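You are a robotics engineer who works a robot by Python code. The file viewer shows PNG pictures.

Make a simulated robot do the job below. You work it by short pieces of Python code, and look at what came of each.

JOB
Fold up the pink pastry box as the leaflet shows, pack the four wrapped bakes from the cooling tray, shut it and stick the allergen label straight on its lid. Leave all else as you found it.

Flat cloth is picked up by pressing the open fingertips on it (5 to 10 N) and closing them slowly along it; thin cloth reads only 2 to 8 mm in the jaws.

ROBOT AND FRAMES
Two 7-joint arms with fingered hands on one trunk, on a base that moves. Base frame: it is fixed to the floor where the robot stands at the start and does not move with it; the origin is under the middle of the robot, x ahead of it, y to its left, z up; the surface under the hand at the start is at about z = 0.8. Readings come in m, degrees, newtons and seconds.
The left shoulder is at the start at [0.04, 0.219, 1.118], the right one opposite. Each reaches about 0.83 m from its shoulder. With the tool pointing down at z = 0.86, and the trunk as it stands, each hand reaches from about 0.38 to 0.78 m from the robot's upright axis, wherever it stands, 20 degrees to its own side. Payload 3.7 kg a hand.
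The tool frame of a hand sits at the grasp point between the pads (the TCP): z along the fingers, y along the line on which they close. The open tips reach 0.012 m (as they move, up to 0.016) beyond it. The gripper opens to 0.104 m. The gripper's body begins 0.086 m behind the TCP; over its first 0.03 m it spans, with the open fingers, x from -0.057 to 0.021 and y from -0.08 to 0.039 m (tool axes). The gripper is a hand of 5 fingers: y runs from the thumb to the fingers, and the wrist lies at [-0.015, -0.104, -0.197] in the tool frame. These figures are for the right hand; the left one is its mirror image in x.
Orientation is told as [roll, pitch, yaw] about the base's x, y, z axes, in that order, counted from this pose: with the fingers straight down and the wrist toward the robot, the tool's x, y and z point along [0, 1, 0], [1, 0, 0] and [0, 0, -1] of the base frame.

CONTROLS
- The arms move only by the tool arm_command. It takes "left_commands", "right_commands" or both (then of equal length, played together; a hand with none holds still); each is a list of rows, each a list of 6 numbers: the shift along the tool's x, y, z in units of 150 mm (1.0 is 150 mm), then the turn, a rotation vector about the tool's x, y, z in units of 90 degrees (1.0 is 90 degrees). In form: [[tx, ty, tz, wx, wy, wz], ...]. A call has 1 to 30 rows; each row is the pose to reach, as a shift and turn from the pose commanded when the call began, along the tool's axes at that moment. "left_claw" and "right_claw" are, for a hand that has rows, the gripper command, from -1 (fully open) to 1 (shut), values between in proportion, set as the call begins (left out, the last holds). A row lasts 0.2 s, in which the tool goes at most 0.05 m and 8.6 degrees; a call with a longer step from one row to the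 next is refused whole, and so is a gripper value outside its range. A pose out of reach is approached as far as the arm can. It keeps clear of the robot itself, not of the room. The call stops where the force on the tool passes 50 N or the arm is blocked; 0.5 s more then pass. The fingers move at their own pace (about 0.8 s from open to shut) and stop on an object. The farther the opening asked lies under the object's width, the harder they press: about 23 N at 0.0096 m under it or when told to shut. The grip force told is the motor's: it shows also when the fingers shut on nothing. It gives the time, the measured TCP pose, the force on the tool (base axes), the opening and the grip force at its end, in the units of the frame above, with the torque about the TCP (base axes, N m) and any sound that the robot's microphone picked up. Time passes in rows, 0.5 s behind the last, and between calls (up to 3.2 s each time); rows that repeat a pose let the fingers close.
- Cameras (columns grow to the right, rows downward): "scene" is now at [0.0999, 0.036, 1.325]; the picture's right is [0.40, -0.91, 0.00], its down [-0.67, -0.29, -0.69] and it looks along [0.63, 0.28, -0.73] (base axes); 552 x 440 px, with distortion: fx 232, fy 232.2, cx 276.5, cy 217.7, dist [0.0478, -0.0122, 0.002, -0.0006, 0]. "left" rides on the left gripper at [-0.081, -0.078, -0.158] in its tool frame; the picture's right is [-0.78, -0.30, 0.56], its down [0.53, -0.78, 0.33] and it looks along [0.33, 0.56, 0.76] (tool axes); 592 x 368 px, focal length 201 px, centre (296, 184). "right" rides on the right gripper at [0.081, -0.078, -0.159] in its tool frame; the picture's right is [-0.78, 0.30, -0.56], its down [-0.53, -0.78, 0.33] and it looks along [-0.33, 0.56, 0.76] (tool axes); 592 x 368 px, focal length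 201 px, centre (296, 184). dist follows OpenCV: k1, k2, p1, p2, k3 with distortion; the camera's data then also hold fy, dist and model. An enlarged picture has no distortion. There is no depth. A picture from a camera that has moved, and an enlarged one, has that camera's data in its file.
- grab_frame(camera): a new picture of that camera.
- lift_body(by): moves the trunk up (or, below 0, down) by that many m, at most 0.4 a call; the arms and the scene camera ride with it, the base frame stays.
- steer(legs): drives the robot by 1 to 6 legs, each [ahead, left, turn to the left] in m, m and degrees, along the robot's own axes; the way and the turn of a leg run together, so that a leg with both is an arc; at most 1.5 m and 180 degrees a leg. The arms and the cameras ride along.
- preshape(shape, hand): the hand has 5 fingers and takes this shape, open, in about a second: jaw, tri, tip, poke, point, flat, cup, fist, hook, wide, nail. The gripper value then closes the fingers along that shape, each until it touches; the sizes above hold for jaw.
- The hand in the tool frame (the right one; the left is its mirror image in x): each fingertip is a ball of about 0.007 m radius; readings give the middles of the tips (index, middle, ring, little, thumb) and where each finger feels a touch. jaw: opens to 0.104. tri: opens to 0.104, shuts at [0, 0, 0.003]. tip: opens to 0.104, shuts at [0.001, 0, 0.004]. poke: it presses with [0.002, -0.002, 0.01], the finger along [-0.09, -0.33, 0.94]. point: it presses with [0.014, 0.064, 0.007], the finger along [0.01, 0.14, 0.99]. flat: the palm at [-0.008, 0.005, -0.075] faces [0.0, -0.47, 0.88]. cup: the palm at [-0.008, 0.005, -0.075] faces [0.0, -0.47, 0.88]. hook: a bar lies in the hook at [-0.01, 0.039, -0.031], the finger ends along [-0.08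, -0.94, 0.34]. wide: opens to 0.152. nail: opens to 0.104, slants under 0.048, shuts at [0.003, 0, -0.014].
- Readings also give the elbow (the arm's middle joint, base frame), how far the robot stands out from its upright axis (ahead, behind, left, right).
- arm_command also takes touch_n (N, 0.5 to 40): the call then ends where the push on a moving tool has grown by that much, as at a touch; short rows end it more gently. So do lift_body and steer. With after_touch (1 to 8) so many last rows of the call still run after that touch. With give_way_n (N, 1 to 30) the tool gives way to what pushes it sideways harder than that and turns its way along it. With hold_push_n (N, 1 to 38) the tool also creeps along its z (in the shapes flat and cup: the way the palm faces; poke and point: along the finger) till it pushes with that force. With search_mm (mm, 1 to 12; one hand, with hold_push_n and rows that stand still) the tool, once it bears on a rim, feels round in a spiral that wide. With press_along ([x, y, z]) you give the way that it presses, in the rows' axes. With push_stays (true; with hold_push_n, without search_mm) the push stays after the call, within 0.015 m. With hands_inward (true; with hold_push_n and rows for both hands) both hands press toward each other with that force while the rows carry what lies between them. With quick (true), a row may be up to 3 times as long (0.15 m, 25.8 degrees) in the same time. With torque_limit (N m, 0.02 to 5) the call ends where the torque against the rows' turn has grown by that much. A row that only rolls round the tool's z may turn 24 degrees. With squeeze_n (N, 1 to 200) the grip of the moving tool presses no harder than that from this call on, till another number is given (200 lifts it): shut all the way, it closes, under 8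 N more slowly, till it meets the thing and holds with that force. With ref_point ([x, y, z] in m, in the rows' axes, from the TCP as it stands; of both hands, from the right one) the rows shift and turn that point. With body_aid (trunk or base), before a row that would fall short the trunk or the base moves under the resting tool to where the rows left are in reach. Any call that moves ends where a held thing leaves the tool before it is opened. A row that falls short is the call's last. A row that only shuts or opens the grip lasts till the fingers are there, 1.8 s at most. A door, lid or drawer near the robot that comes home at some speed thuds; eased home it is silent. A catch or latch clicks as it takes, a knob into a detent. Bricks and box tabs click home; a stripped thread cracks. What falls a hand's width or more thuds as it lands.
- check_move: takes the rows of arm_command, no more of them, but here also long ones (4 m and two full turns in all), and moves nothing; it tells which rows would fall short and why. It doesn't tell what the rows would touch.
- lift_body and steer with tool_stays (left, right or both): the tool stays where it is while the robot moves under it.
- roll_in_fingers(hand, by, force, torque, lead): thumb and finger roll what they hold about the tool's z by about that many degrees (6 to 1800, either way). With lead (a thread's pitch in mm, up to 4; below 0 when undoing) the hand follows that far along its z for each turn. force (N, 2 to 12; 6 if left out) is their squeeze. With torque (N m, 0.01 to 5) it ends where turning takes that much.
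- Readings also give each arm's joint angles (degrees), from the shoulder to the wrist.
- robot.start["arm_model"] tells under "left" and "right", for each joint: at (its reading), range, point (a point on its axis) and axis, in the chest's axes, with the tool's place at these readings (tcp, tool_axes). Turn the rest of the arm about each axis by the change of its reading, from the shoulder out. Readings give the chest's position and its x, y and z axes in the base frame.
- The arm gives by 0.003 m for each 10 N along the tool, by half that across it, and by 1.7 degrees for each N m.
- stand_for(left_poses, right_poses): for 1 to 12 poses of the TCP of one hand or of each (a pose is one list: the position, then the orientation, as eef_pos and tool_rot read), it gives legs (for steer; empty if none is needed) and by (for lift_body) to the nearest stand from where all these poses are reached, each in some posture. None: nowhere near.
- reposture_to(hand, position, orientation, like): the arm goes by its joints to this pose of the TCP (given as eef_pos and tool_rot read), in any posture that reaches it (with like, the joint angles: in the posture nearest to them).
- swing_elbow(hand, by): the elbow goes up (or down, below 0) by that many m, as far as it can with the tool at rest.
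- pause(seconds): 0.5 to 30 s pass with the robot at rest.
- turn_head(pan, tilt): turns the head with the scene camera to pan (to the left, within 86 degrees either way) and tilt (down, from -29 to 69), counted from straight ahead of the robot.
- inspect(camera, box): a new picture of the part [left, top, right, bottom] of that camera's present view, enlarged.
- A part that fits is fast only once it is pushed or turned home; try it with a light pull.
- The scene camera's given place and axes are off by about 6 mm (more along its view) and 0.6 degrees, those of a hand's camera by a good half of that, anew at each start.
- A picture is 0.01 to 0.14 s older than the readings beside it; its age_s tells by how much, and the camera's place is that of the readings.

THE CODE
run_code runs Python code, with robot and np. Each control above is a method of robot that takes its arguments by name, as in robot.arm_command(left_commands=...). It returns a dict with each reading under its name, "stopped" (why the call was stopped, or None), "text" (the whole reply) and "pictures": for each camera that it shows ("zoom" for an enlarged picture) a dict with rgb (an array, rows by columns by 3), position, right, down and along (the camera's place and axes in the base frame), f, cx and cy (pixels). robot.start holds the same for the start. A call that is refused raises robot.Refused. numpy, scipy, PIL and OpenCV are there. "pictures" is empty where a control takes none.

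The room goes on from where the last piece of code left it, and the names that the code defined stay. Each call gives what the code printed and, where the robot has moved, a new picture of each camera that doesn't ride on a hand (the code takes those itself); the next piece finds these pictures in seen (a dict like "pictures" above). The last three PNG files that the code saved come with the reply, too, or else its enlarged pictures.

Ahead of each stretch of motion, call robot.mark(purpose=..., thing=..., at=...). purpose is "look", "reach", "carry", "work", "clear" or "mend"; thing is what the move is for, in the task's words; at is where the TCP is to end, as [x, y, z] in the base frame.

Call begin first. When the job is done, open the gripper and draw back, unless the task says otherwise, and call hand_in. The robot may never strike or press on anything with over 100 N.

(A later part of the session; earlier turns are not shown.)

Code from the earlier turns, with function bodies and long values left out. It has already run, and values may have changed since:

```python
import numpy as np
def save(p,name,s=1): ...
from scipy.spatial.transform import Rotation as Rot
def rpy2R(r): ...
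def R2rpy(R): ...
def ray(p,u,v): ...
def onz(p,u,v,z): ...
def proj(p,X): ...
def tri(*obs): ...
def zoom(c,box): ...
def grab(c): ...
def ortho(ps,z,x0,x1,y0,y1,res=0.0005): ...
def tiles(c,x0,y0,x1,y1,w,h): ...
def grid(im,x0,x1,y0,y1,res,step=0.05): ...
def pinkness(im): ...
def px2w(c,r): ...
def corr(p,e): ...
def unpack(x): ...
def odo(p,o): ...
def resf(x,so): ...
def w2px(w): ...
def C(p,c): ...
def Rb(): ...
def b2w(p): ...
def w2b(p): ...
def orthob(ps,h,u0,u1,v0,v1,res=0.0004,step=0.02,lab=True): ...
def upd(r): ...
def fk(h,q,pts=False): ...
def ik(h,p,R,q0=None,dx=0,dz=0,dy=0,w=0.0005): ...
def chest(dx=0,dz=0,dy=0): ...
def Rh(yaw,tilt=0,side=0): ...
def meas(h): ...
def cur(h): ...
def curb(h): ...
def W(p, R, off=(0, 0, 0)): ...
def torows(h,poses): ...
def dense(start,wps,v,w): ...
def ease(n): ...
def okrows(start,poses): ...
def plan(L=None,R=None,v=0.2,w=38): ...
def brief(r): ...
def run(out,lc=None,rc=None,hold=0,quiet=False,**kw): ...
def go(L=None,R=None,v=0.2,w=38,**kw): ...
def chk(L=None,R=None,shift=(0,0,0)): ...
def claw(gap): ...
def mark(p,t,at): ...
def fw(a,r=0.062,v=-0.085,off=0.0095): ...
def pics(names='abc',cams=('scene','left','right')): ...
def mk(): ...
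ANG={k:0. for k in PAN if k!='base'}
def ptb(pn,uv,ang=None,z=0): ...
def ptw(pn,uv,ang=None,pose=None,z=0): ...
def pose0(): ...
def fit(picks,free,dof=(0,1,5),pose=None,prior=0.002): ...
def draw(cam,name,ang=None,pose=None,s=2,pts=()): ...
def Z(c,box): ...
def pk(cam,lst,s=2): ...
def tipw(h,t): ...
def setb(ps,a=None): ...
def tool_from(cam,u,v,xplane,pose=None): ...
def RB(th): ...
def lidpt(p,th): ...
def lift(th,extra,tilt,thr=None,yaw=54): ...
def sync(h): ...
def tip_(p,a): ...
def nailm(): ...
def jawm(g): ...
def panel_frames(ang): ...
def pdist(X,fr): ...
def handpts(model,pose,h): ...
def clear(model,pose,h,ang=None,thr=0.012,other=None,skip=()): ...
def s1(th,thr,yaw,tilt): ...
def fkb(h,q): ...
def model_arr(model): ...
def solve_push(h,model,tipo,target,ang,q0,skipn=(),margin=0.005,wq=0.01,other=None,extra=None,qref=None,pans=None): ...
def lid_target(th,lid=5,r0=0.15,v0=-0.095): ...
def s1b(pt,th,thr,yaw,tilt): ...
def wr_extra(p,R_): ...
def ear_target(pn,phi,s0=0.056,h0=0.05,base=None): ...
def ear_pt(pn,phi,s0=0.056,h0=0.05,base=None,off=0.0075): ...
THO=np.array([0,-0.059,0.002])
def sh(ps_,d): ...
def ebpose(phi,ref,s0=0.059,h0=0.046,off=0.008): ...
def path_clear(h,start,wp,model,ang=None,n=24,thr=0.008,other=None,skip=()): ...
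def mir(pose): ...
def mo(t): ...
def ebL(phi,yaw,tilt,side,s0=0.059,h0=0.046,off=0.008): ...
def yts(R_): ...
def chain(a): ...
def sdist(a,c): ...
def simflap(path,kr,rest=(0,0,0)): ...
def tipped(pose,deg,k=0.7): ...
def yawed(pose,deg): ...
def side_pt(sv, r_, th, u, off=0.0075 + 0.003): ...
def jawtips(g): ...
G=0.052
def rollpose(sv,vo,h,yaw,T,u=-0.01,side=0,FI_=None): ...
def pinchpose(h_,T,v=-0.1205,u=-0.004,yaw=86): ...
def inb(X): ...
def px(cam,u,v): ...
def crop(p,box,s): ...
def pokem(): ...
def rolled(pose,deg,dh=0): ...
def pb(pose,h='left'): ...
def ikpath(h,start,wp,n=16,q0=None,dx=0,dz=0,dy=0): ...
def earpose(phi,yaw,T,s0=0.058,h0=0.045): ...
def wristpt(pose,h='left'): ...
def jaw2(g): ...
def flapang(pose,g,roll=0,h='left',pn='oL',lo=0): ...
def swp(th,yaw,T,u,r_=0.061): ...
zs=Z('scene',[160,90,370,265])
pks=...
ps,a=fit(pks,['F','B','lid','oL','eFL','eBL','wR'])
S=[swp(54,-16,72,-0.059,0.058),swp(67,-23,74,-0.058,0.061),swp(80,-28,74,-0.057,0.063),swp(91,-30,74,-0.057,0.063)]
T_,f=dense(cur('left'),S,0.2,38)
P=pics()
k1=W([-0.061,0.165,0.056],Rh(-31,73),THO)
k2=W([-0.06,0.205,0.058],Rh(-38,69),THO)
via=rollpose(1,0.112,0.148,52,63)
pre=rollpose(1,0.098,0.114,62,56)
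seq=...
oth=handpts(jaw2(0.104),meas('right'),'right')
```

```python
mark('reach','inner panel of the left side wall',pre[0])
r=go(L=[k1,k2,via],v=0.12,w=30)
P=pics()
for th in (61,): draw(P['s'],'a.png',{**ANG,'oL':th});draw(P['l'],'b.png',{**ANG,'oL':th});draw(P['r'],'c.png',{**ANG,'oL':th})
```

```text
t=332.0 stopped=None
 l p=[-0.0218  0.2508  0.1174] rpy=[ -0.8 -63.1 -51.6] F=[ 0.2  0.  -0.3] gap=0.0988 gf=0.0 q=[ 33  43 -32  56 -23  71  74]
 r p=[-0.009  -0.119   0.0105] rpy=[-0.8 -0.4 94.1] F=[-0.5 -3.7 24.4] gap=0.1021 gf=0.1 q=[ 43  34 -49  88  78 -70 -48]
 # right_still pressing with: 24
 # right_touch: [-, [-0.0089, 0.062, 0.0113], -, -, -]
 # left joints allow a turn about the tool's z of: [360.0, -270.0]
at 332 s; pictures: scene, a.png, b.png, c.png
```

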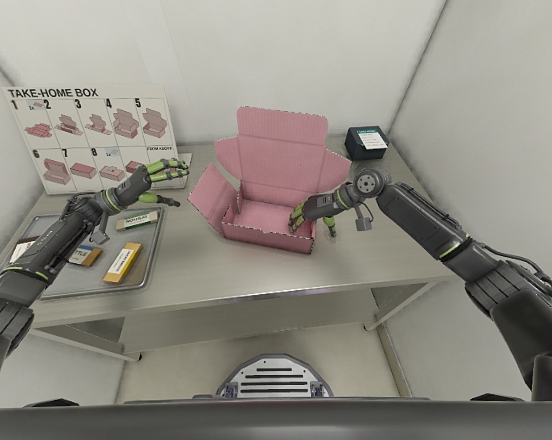

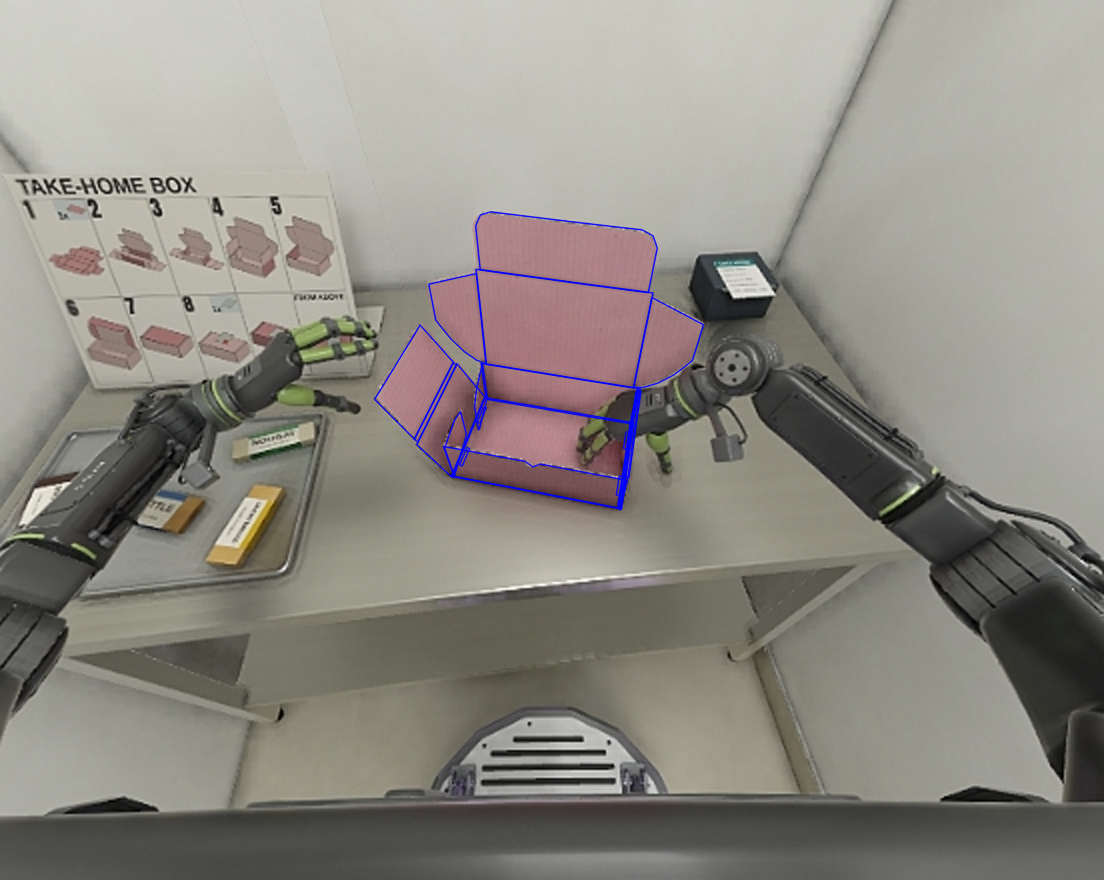

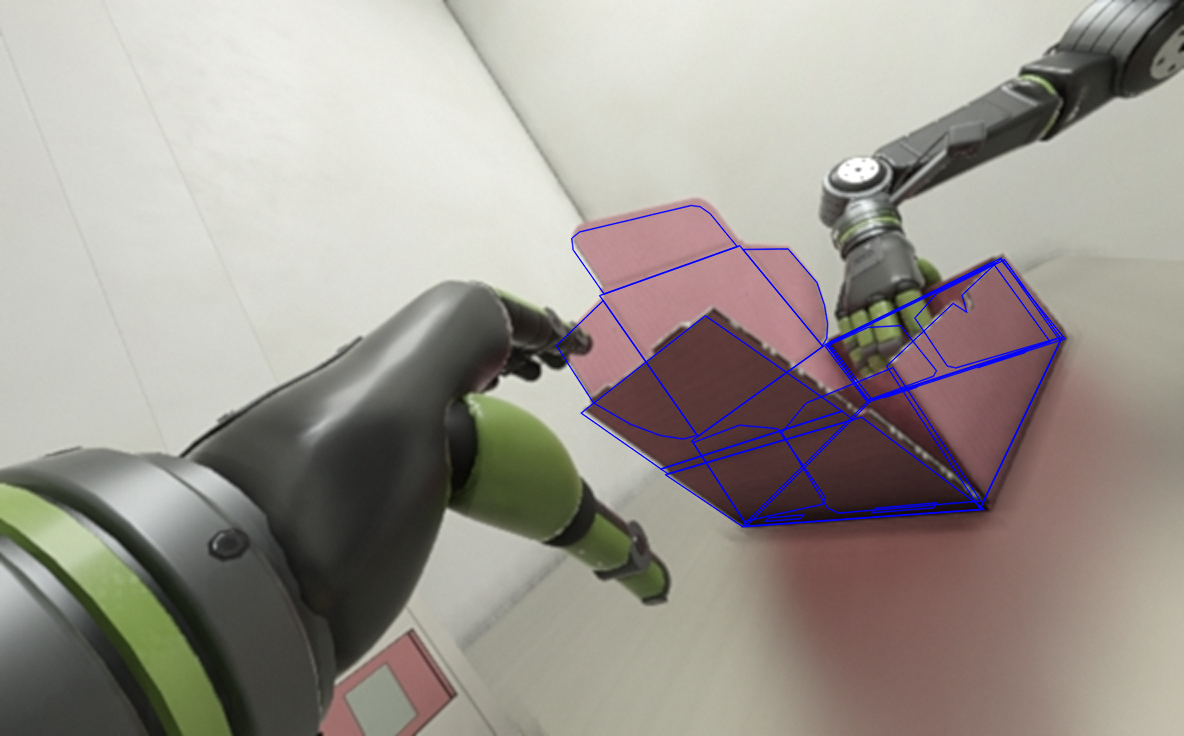

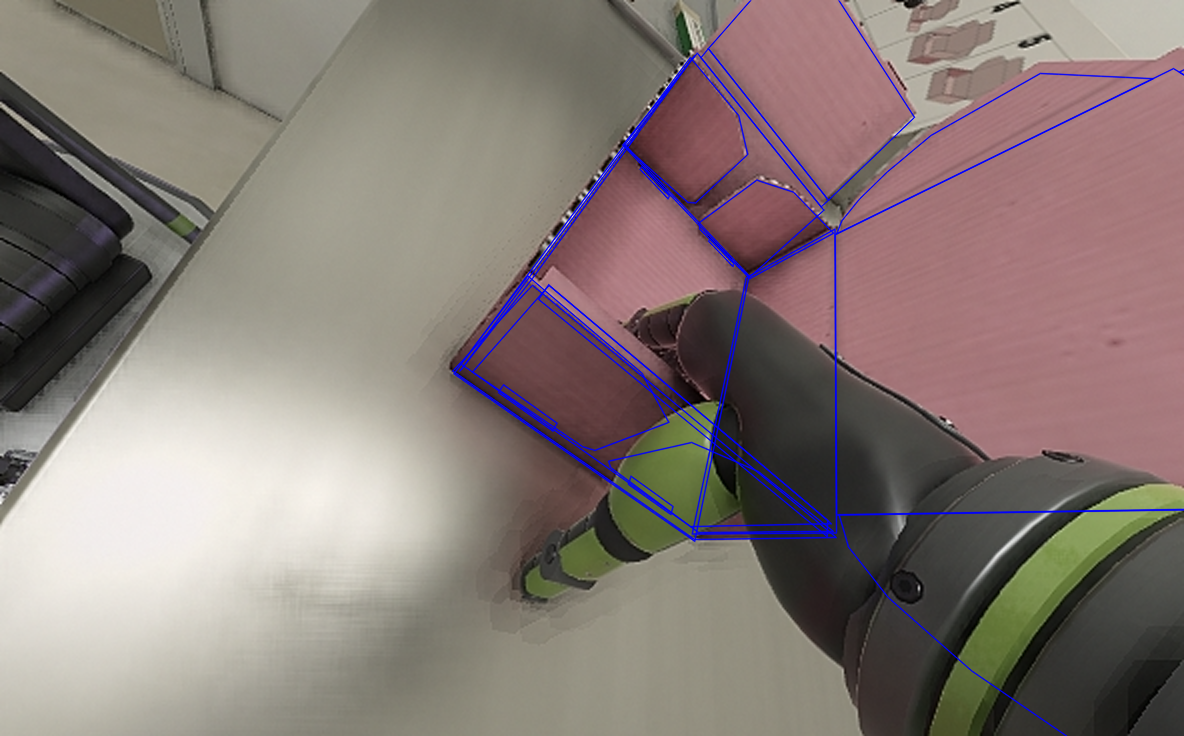

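```python
sync('left')
r=go(L=[rollpose(1,0.108,0.135,56,61),pre],v=0.07,w=22,lc=claw(G),quiet=True)
mark('work','inner panel of the left side wall (roll over the ears)',rollpose(1,*seq[-1])[0])
r=go(L=[rollpose(1,*s_) for s_ in seq[:4]],v=0.07,w=24)
P=pics()
```

```text
t=336.0 stopped=None
 l p=[-0.016   0.1042  0.0762] rpy=[  0.  -28.3 -80.9] F=[0.  1.9 2.5] gap=0.0523 gf=0.2 q=[ 56  34 -59  62 -54  72  94]
 r p=[-0.0088 -0.1196  0.0105] rpy=[-0.9 -0.5 94.2] F=[-1.3 -4.2 25.4] gap=0.1020 gf=0.0 q=[ 43  34 -49  88  78 -70 -48]
 # left_touch: [-, [0.01, 0.0323, 0.0118], -, -, [-0.001, -0.0281, 0.0071]]
 # right_still pressing with: 24
 # right_touch: [-, [-0.0082, 0.0625, 0.0113], -, -, -]
 # left joints allow a turn about the tool's z of: [290.0, -50.0]
at 336 s; pictures: scene, a.png, b.png, c.png
```

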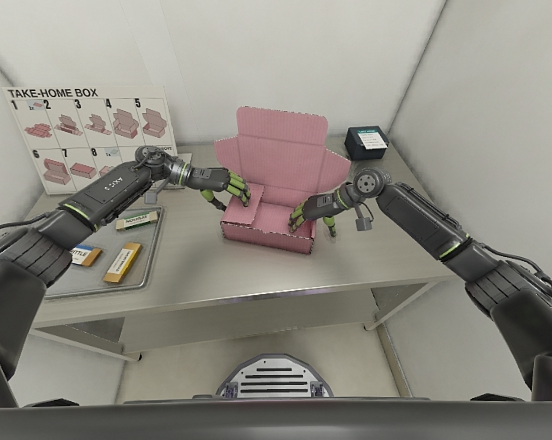

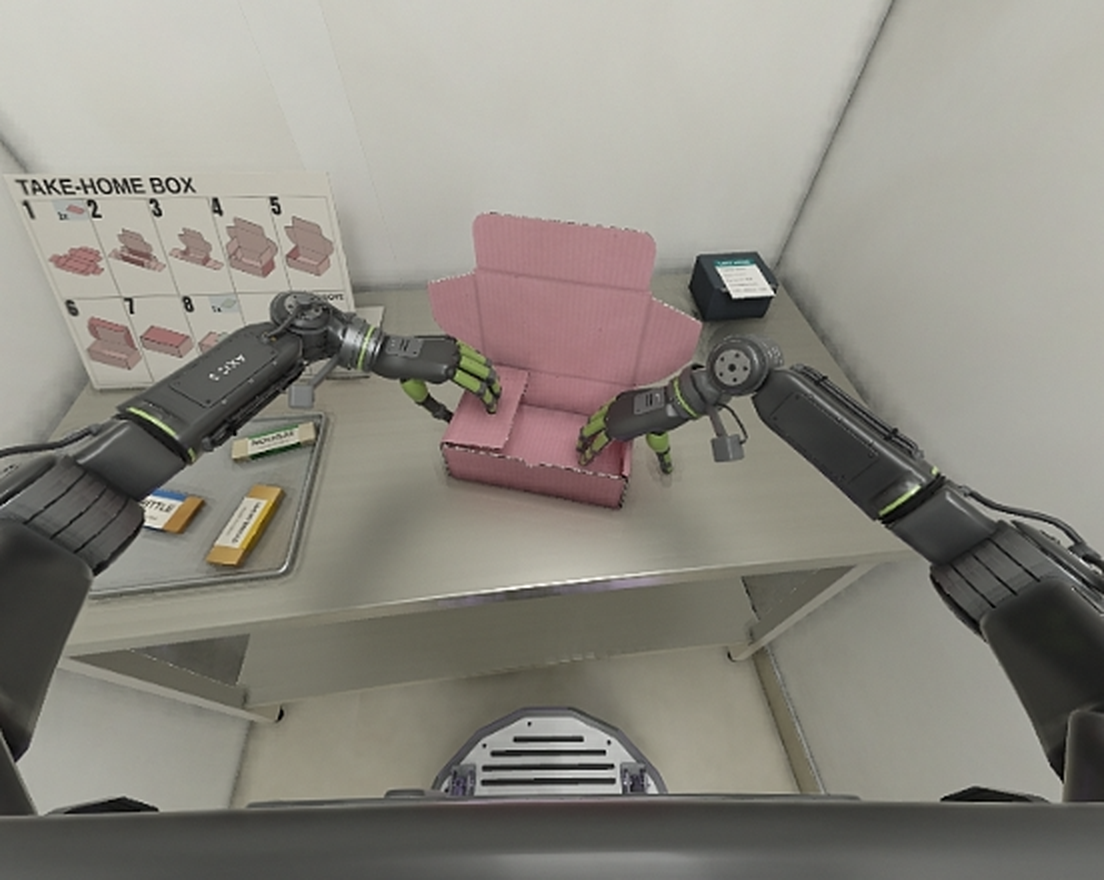

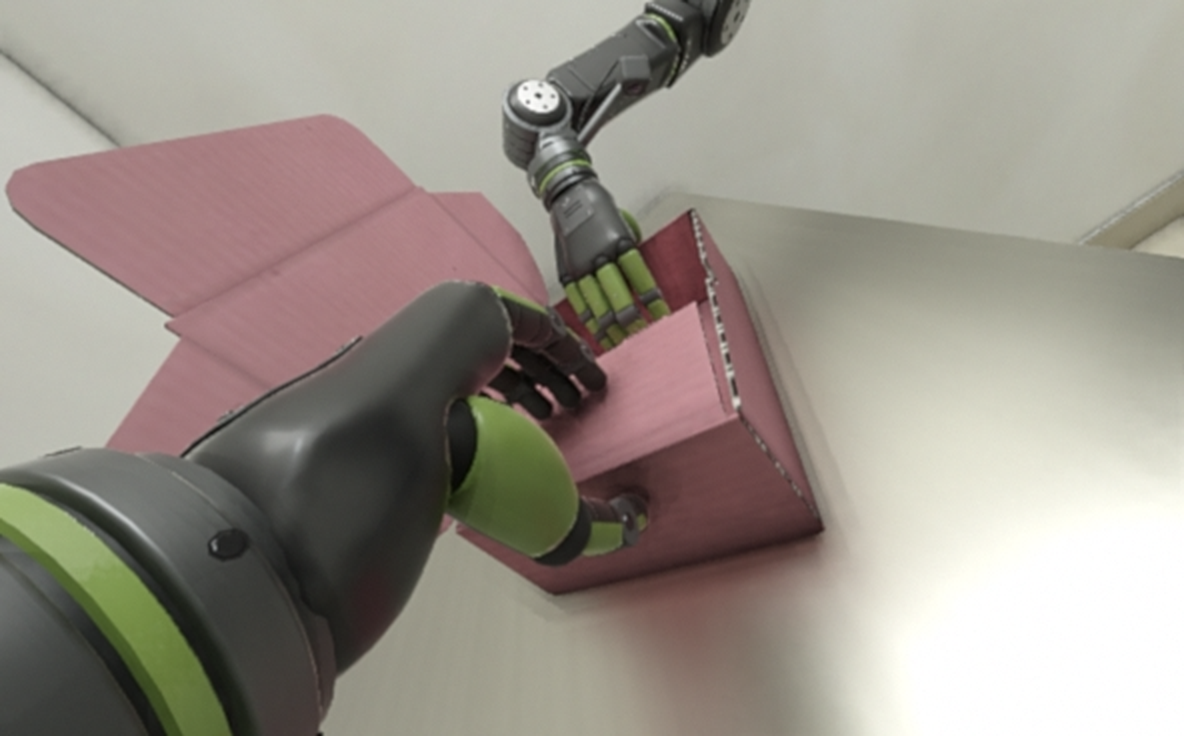

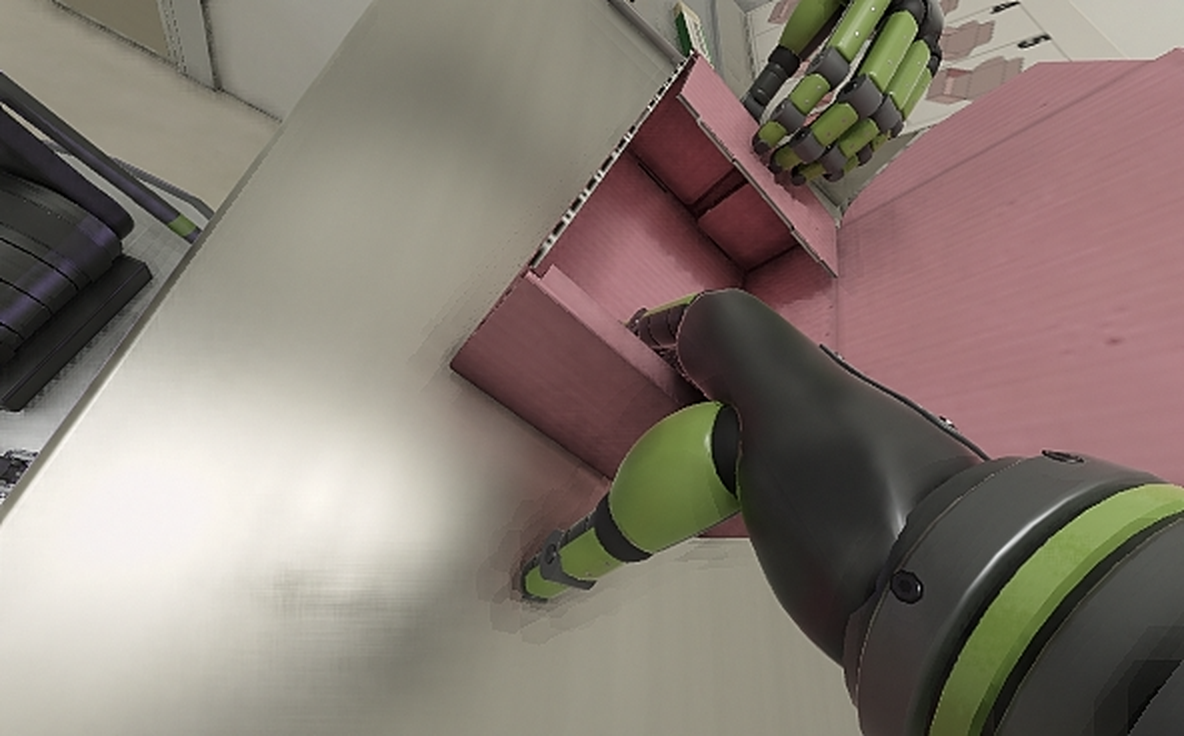

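```python
r=go(L=[rollpose(1,*s_) for s_ in seq[4:]],v=0.05,w=20)
P=pics()
zr=Z('right',[290,10,450,150]);save(zr,'c.png',2)
```

```text
t=337.9 stopped=None
 l p=[-0.0151  0.1006  0.038 ] rpy=[ -0.2  -3.1 -85.9] F=[ 0.5 -0.6  1.6] gap=0.0519 gf=0.0 q=[ 66  30 -73  65 -72  71 106]
 r p=[-0.009  -0.1196  0.0102] rpy=[-0.9 -0.5 94.3] F=[-0.6 -3.1 24.6] gap=0.1020 gf=0.1 q=[ 43  34 -49  88  78 -70 -48]
 # left_touch: [-, [0.0141, 0.0319, 0.0112], -, -, -]
 # right_still pressing with: 24
 # right_touch: [-, [-0.0074, 0.0626, 0.0112], -, -, -]
 # left joints allow a turn about the tool's z of: [60.0, -40.0]
at 338 s; pictures: scene, a.png, b.png, c.png
```

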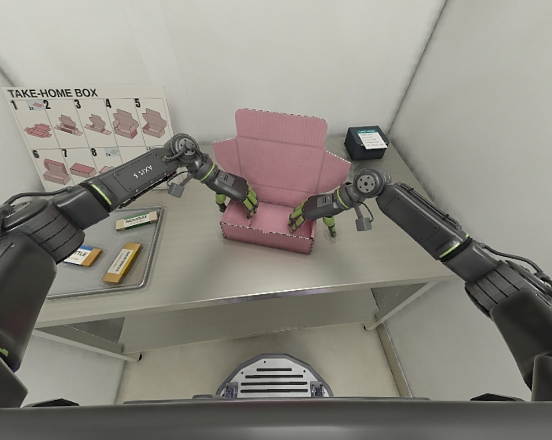

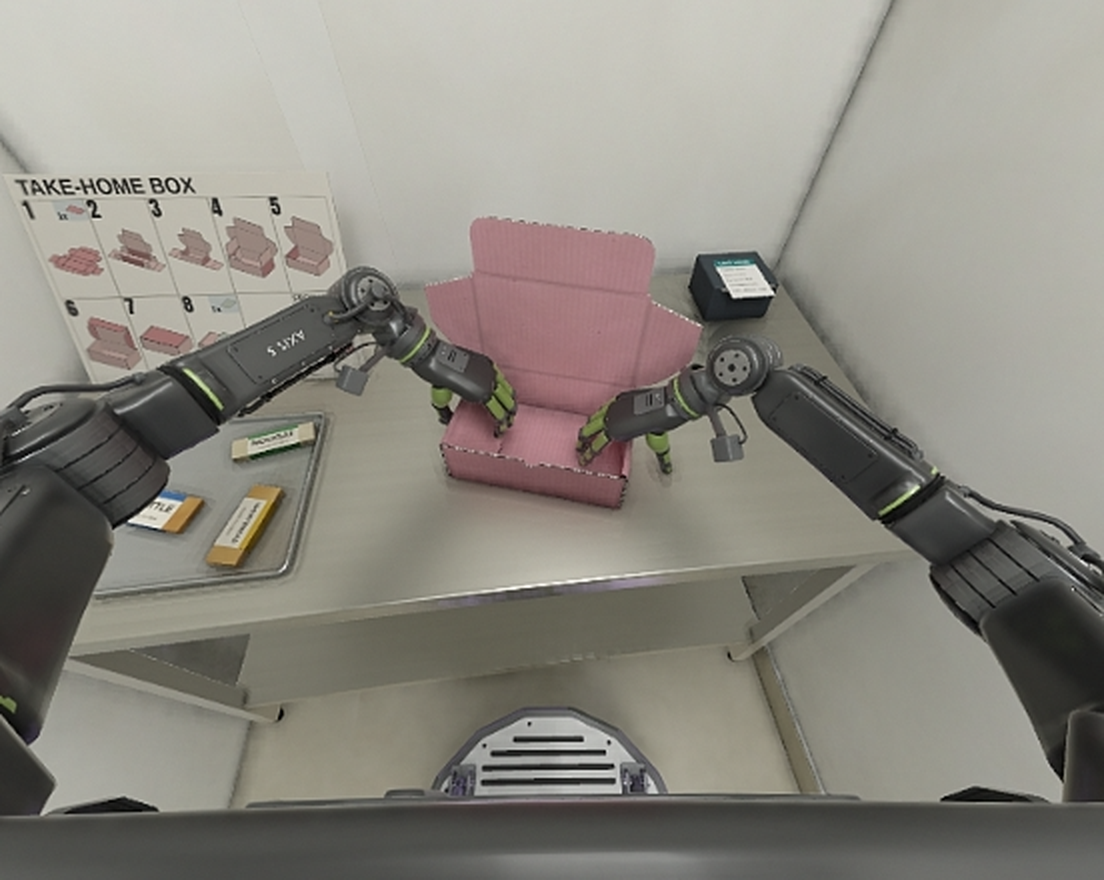

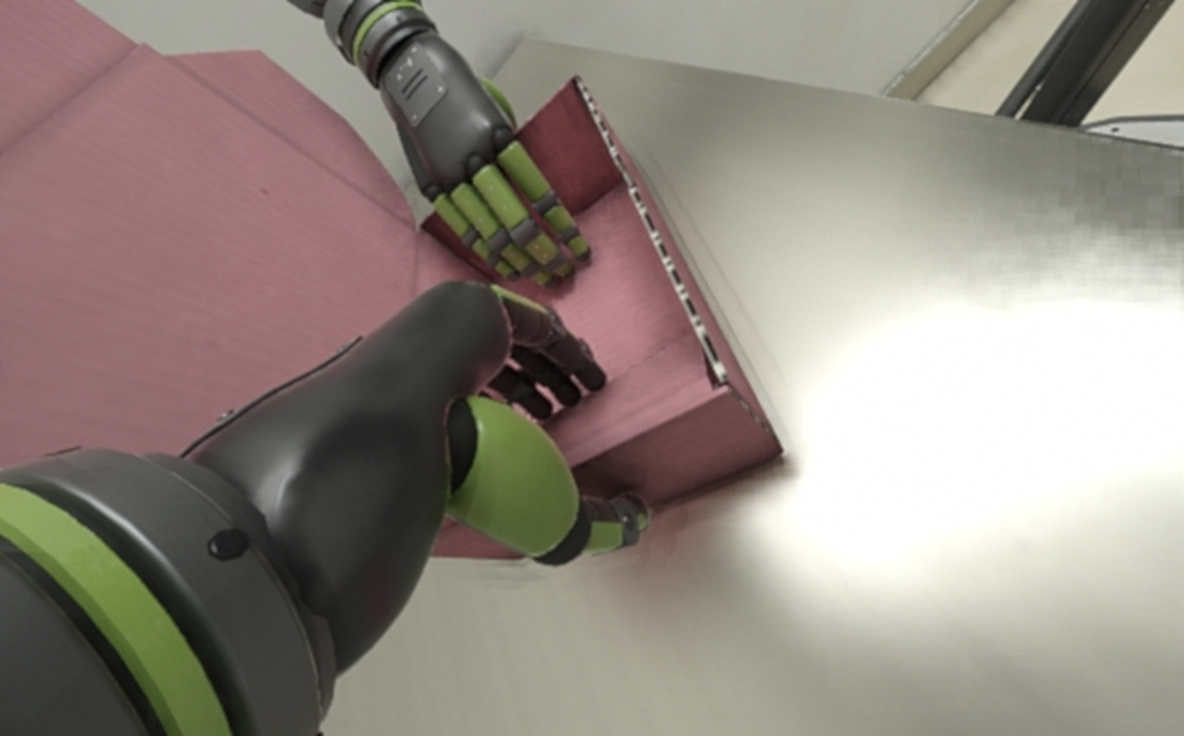

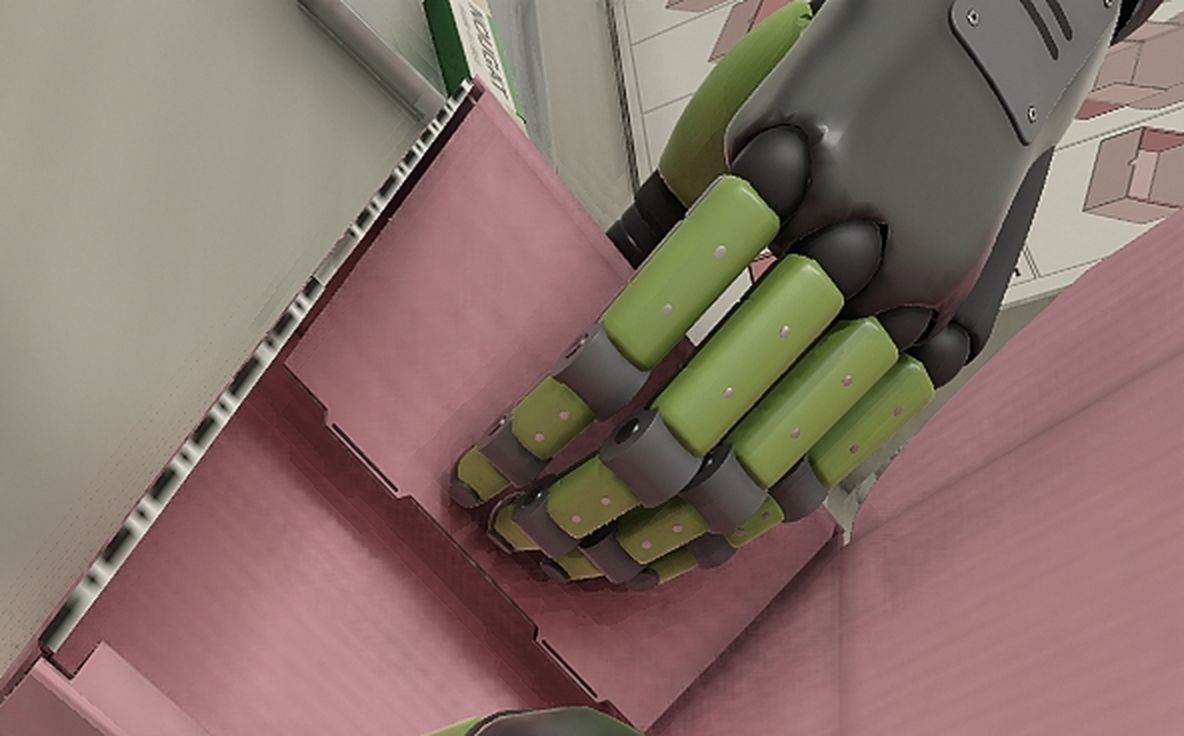

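```python
sync('left')
q1=W([-0.009,0.1095,0.027],Rh(-88,4));q2=W([-0.005,0.1145,0.016],Rh(-89,4))
mark('work','inner panel of the left side wall (press home)',q2[0])
r=go(L=[q1],v=0.02,lc=claw(0.030),squeeze_n=200)
r=go(L=[q2],v=0.02,lc=1,hold=6)
P=pics()
zr=Z('right',[290,10,450,150]);save(zr,'c.png',2)
```

```text
t=339.2 stopped=None
 l p=[-0.008   0.1097  0.0262] rpy=[ -0.   -4.2 -87.8] F=[-1.5  0.4  1.8] gap=0.0374 gf=9.5 q=[ 65  28 -72  59 -71  73 100]
 r p=[-0.0086 -0.1191  0.0107] rpy=[-0.9 -0.6 94.2] F=[-0.6 -2.9 25.9] gap=0.1020 gf=0.0 q=[ 43  34 -49  88  78 -70 -48]
 # left_touch: [[-0.0052, 0.0191, 0.0058], [0.0114, 0.0203, 0.0058], -, -, [-0.0014, -0.016, 0.0024]]
 # right_still pressing with: 24
 # right_touch: [-, [-0.0077, 0.0618, 0.0128], -, -, -]
 # left joints allow a turn about the tool's z of: [40.0, -50.0]
t=341.4 stopped=None
 l p=[-0.0069  0.1142  0.0232] rpy=[  0.3  -4.1 -89.2] F=[-7.   2.8 15.9] gap=0.0256 gf=22.8 q=[ 65  26 -72  56 -70  74  96]
 r p=[-0.0104 -0.1198  0.0092] rpy=[-1.  -0.3 94.1] F=[ 2.2 -2.9 24.4] gap=0.1020 gf=0.1 q=[ 43  34 -49  88  78 -69 -48]
 # left_mean force: [-7.64, 3.29, 14.77]
 # left_touch: [[-0.0068, 0.0146, 0.0043], [0.0111, 0.0154, 0.0044], [0.0278, 0.0137, 0.0017], -, [-0.002, -0.0122, 0.0023]]
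 # right_mean force: [0.68, -2.69, 23.4]
 # right_still pressing with: 24
 # right_touch: [-, [-0.0078, 0.0621, 0.0111], -, -, -]
 # left joints allow a turn about the tool's z of: [30.0, -50.0]
at 341 s; pictures: scene, a.png, b.png, c.png
```

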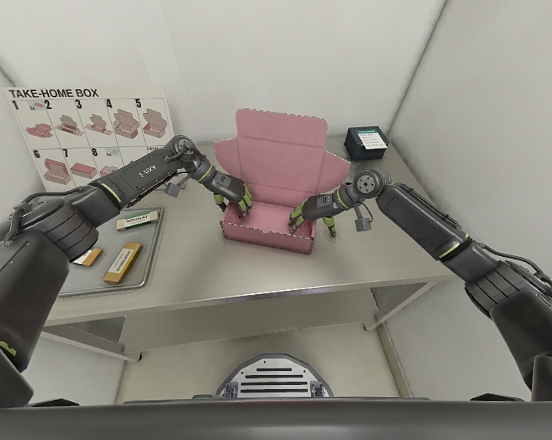

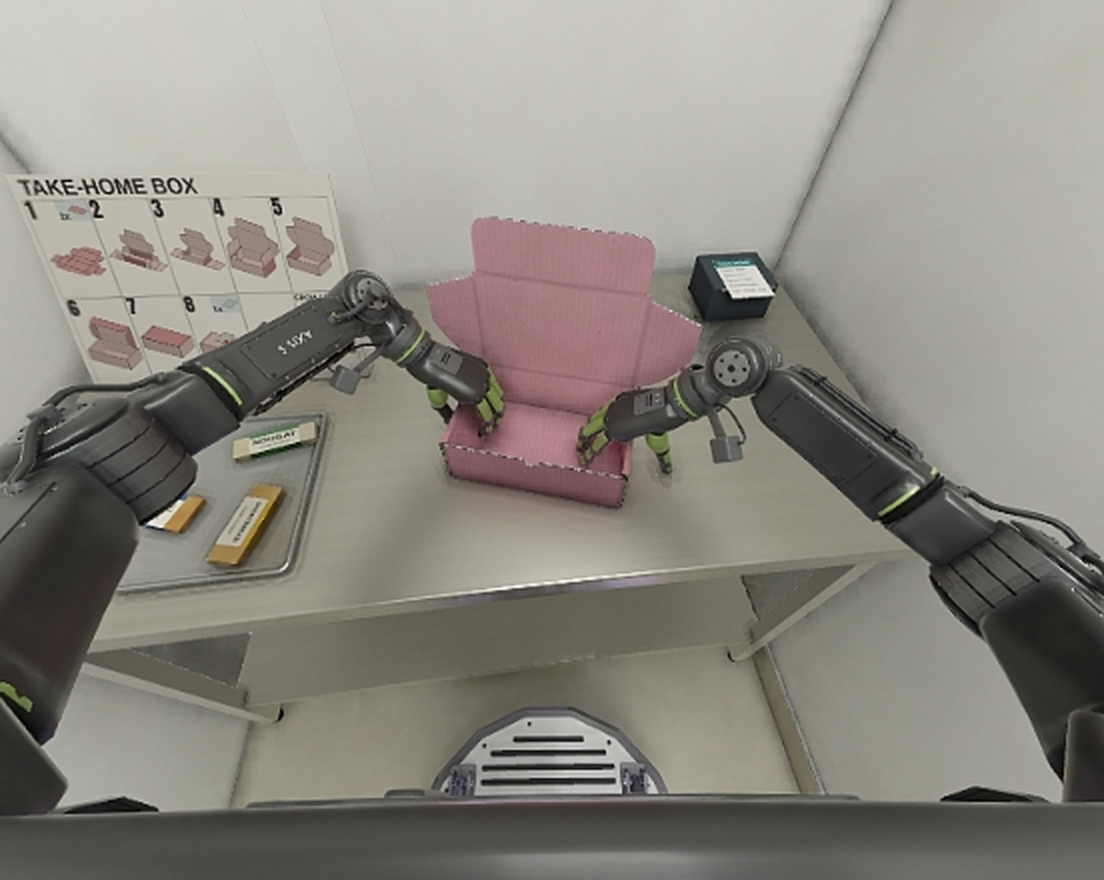

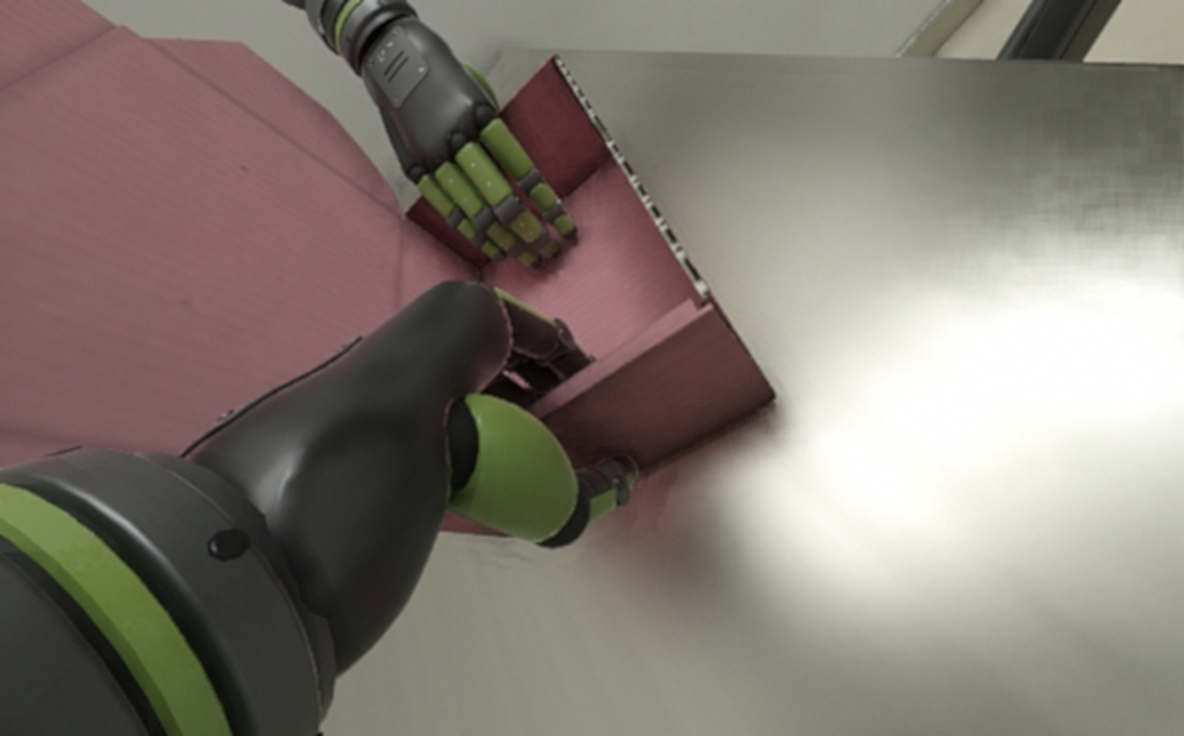

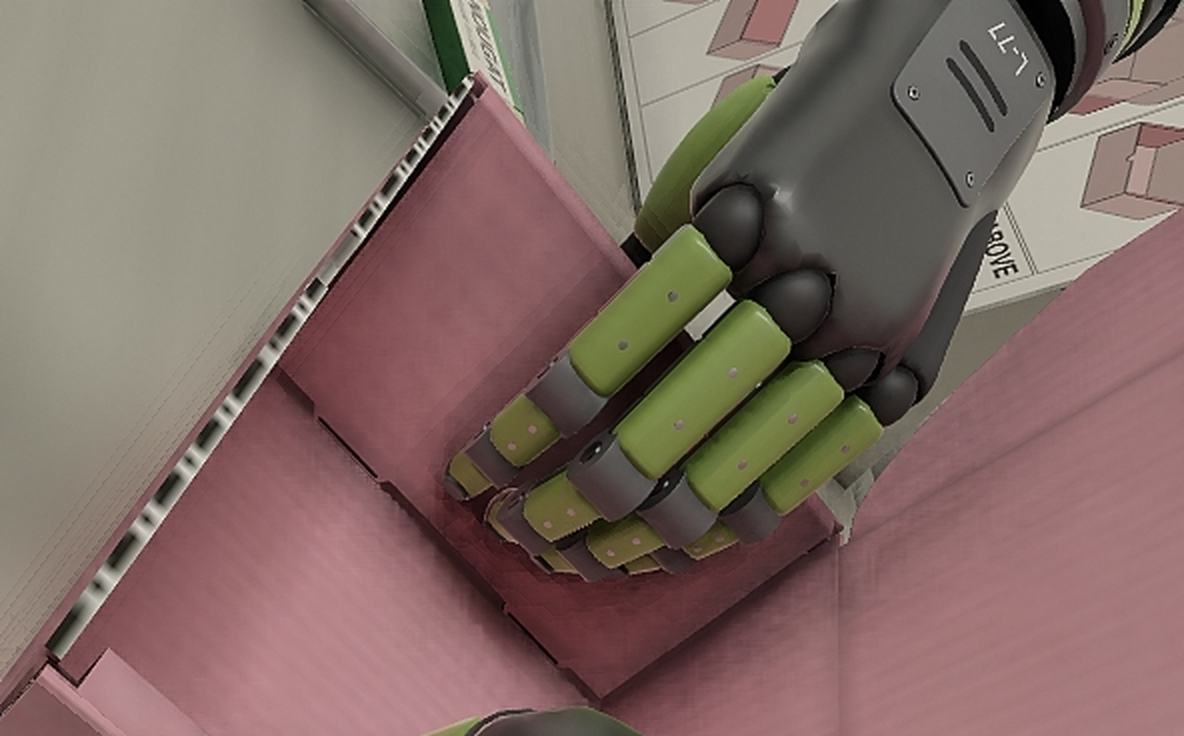

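```python
sync('left');print(pb(cur('left')))
m=meas('left');tgt=(m[0]+Rb()@np.array([-0.001,0.0005,0.002]),cur('left')[1])
r=go(L=[tgt],v=0.02,hold=6)
def spacing(r,h='left'):
    t=r[h+'_touch'];return t
print(r['left_touch'])
```

```text
(array([-0.0049,  0.1146,  0.016 ]), array([-89.2,   4.1,   0.3]))
t=343.3 stopped=None
 l p=[-0.0075  0.1159  0.0258] rpy=[  0.2  -4.  -89.1] F=[ 1.7  2.  -0.2] gap=0.0238 gf=22.9 q=[ 65  28 -72  58 -71  74  98]
 r p=[-0.0092 -0.1206  0.0101] rpy=[-0.9 -0.6 94.3] F=[-0.9 -3.  24. ] gap=0.1020 gf=0.0 q=[ 43  34 -49  88  78 -70 -48]
 # left_mean force: [1.47, 0.86, 0.14]
 # left_touch: [[-0.0073, 0.014, 0.0041], [0.0113, 0.0143, 0.0045], [0.0283, 0.0135, 0.0011], -, [-0.002, -0.0111, 0.0019]]
 # right_mean force: [-0.41, -3.18, 25.72]
 # right_still pressing with: 24
 # right_touch: [-, [-0.0073, 0.0618, 0.0117], -, -, -]
 # left joints allow a turn about the tool's z of: [40.0, -50.0]
[[-0.0073, 0.014, 0.0041], [0.0113, 0.0143, 0.0045], [0.0283, 0.0135, 0.0011], None, [-0.002, -0.0111, 0.0019]]
at 343 s; pictures: scene
```

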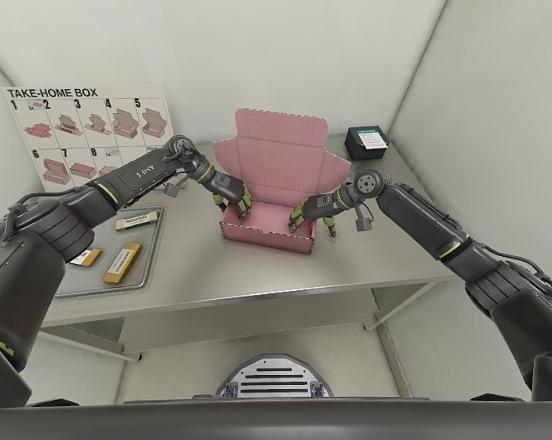

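```python
def rock(pose,deg,piv_tool):
    p,R_=pose;c=p+R_@np.array(piv_tool);R2=R_@Rot.from_euler('x',-deg,degrees=True).as_matrix()
    return c-R2@np.array(piv_tool),R2
def spc(r,h='left'):
    t=r[h+'_touch'];f=[x[1] for x in t[:3] if x is not None]
    return round(np.mean(f)-t[4][1],4) if f and t[4] is not None else None
sync('left')
r=go(L=[rock(cur('left'),7,(0,-0.018,0.002))],w=8,hold=5)
print(spc(r))
```

```text
t=345.4 stopped=None
 l p=[-0.0073  0.1181  0.0248] rpy=[ -0.1 -10.8 -89.1] F=[-1.3  5.1  0.9] gap=0.0223 gf=23.5 q=[ 63  27 -69  52 -65  77  91]
 r p=[-0.0095 -0.1204  0.0102] rpy=[-0.7 -0.5 94.3] F=[-1.9 -2.7 24.2] gap=0.1015 gf=0.1 q=[ 43  34 -49  88  78 -70 -48]
 # left_mean force: [-0.76, 4.83, -0.08]
 # left_touch: [[-0.007, 0.012, 0.0032], [0.0111, 0.0127, 0.0032], [0.0275, 0.0129, -0.0009], -, [-0.0019, -0.0091, 0.0021]]
 # right_mean force: [-2.03, -2.9, 24.5]
 # right_still pressing with: 24
 # right_touch: [-, [-0.0086, 0.0623, 0.0115], -, -, -]
 # left joints allow a turn about the tool's z of: [30.0, -50.0]
0.0216
at 345 s; pictures: scene
```

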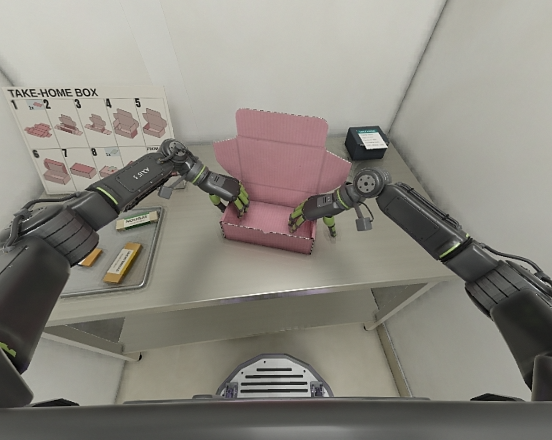

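```python
sync('left')
c0=cur('left')
q3=W([-0.006,0.1145,0.0145],Rh(-89.5,2))
out={'left':[c0]+plan(L=[q3],v=0.03,w=18)['left']}
r=run(out,lc=claw(0.033))
r=run({'left':[cur('left')]*8},lc=1,squeeze_n=200)
print(spc(r))
```

```text
t=348.7 stopped=None
 l p=[-0.0051  0.1147  0.0146] rpy=[  0.4  -2.3 -89.2] F=[ 0.6 -0.8  0.5] gap=0.0338 gf=0.1 q=[ 65  26 -73  56 -72  73  97]
 r p=[-0.0095 -0.121   0.01  ] rpy=[-0.7 -0.5 94.3] F=[-0.5 -2.7 24.6] gap=0.1015 gf=0.0 q=[ 43  34 -49  88  78 -70 -48]
 # right_still pressing with: 24
 # right_touch: [-, [-0.0076, 0.0615, 0.011], -, -, -]
 # left joints allow a turn about the tool's z of: [40.0, -50.0]
t=351.4 stopped=None
 l p=[-0.0062  0.1193  0.0126] rpy=[  0.5  -2.  -89.2] F=[0.5 5.3 0.3] gap=0.0082 gf=22.5 q=[ 65  27 -73  56 -72  73  97]
 r p=[-0.0094 -0.1201  0.0106] rpy=[-0.7 -0.5 94.4] F=[-1.6 -3.8 25. ] gap=0.1019 gf=0.1 q=[ 43  34 -49  88  78 -70 -48]
 # left_mean force: [0.25, 2.57, 0.11]
 # left_touch: [[-0.0064, 0.003, 0.0035], [0.0116, 0.0029, 0.0025], [0.0264, 0.0038, -0.0006], [0.0428, 0.0043, -0.0129], [-0.0005, -0.0066, 0.0023]]
 # right_mean force: [-1.84, -2.9, 24.61]
 # right_still pressing with: 24
 # right_touch: [-, [-0.0081, 0.0607, 0.0124], -, -, -]
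 # left joints allow a turn about the tool's z of: [40.0, -50.0]
0.0098
at 351 s; pictures: scene
```

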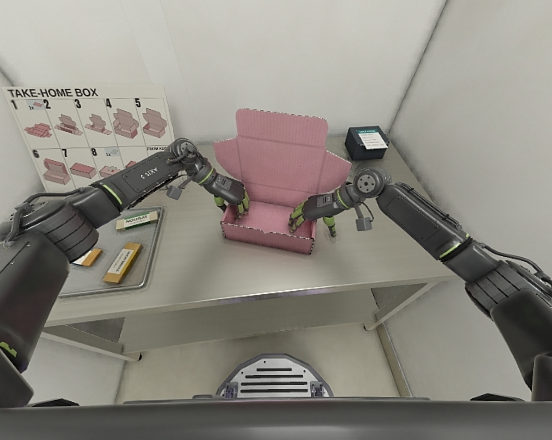

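```python
P=pics()
zr=Z('right',[290,10,450,150]);save(zr,'c.png',2)
zl=Z('left',[250,120,410,260]);save(zl,'b.png',2)
```

```text
at 351 s; pictures: a.png, c.png, b.png
```

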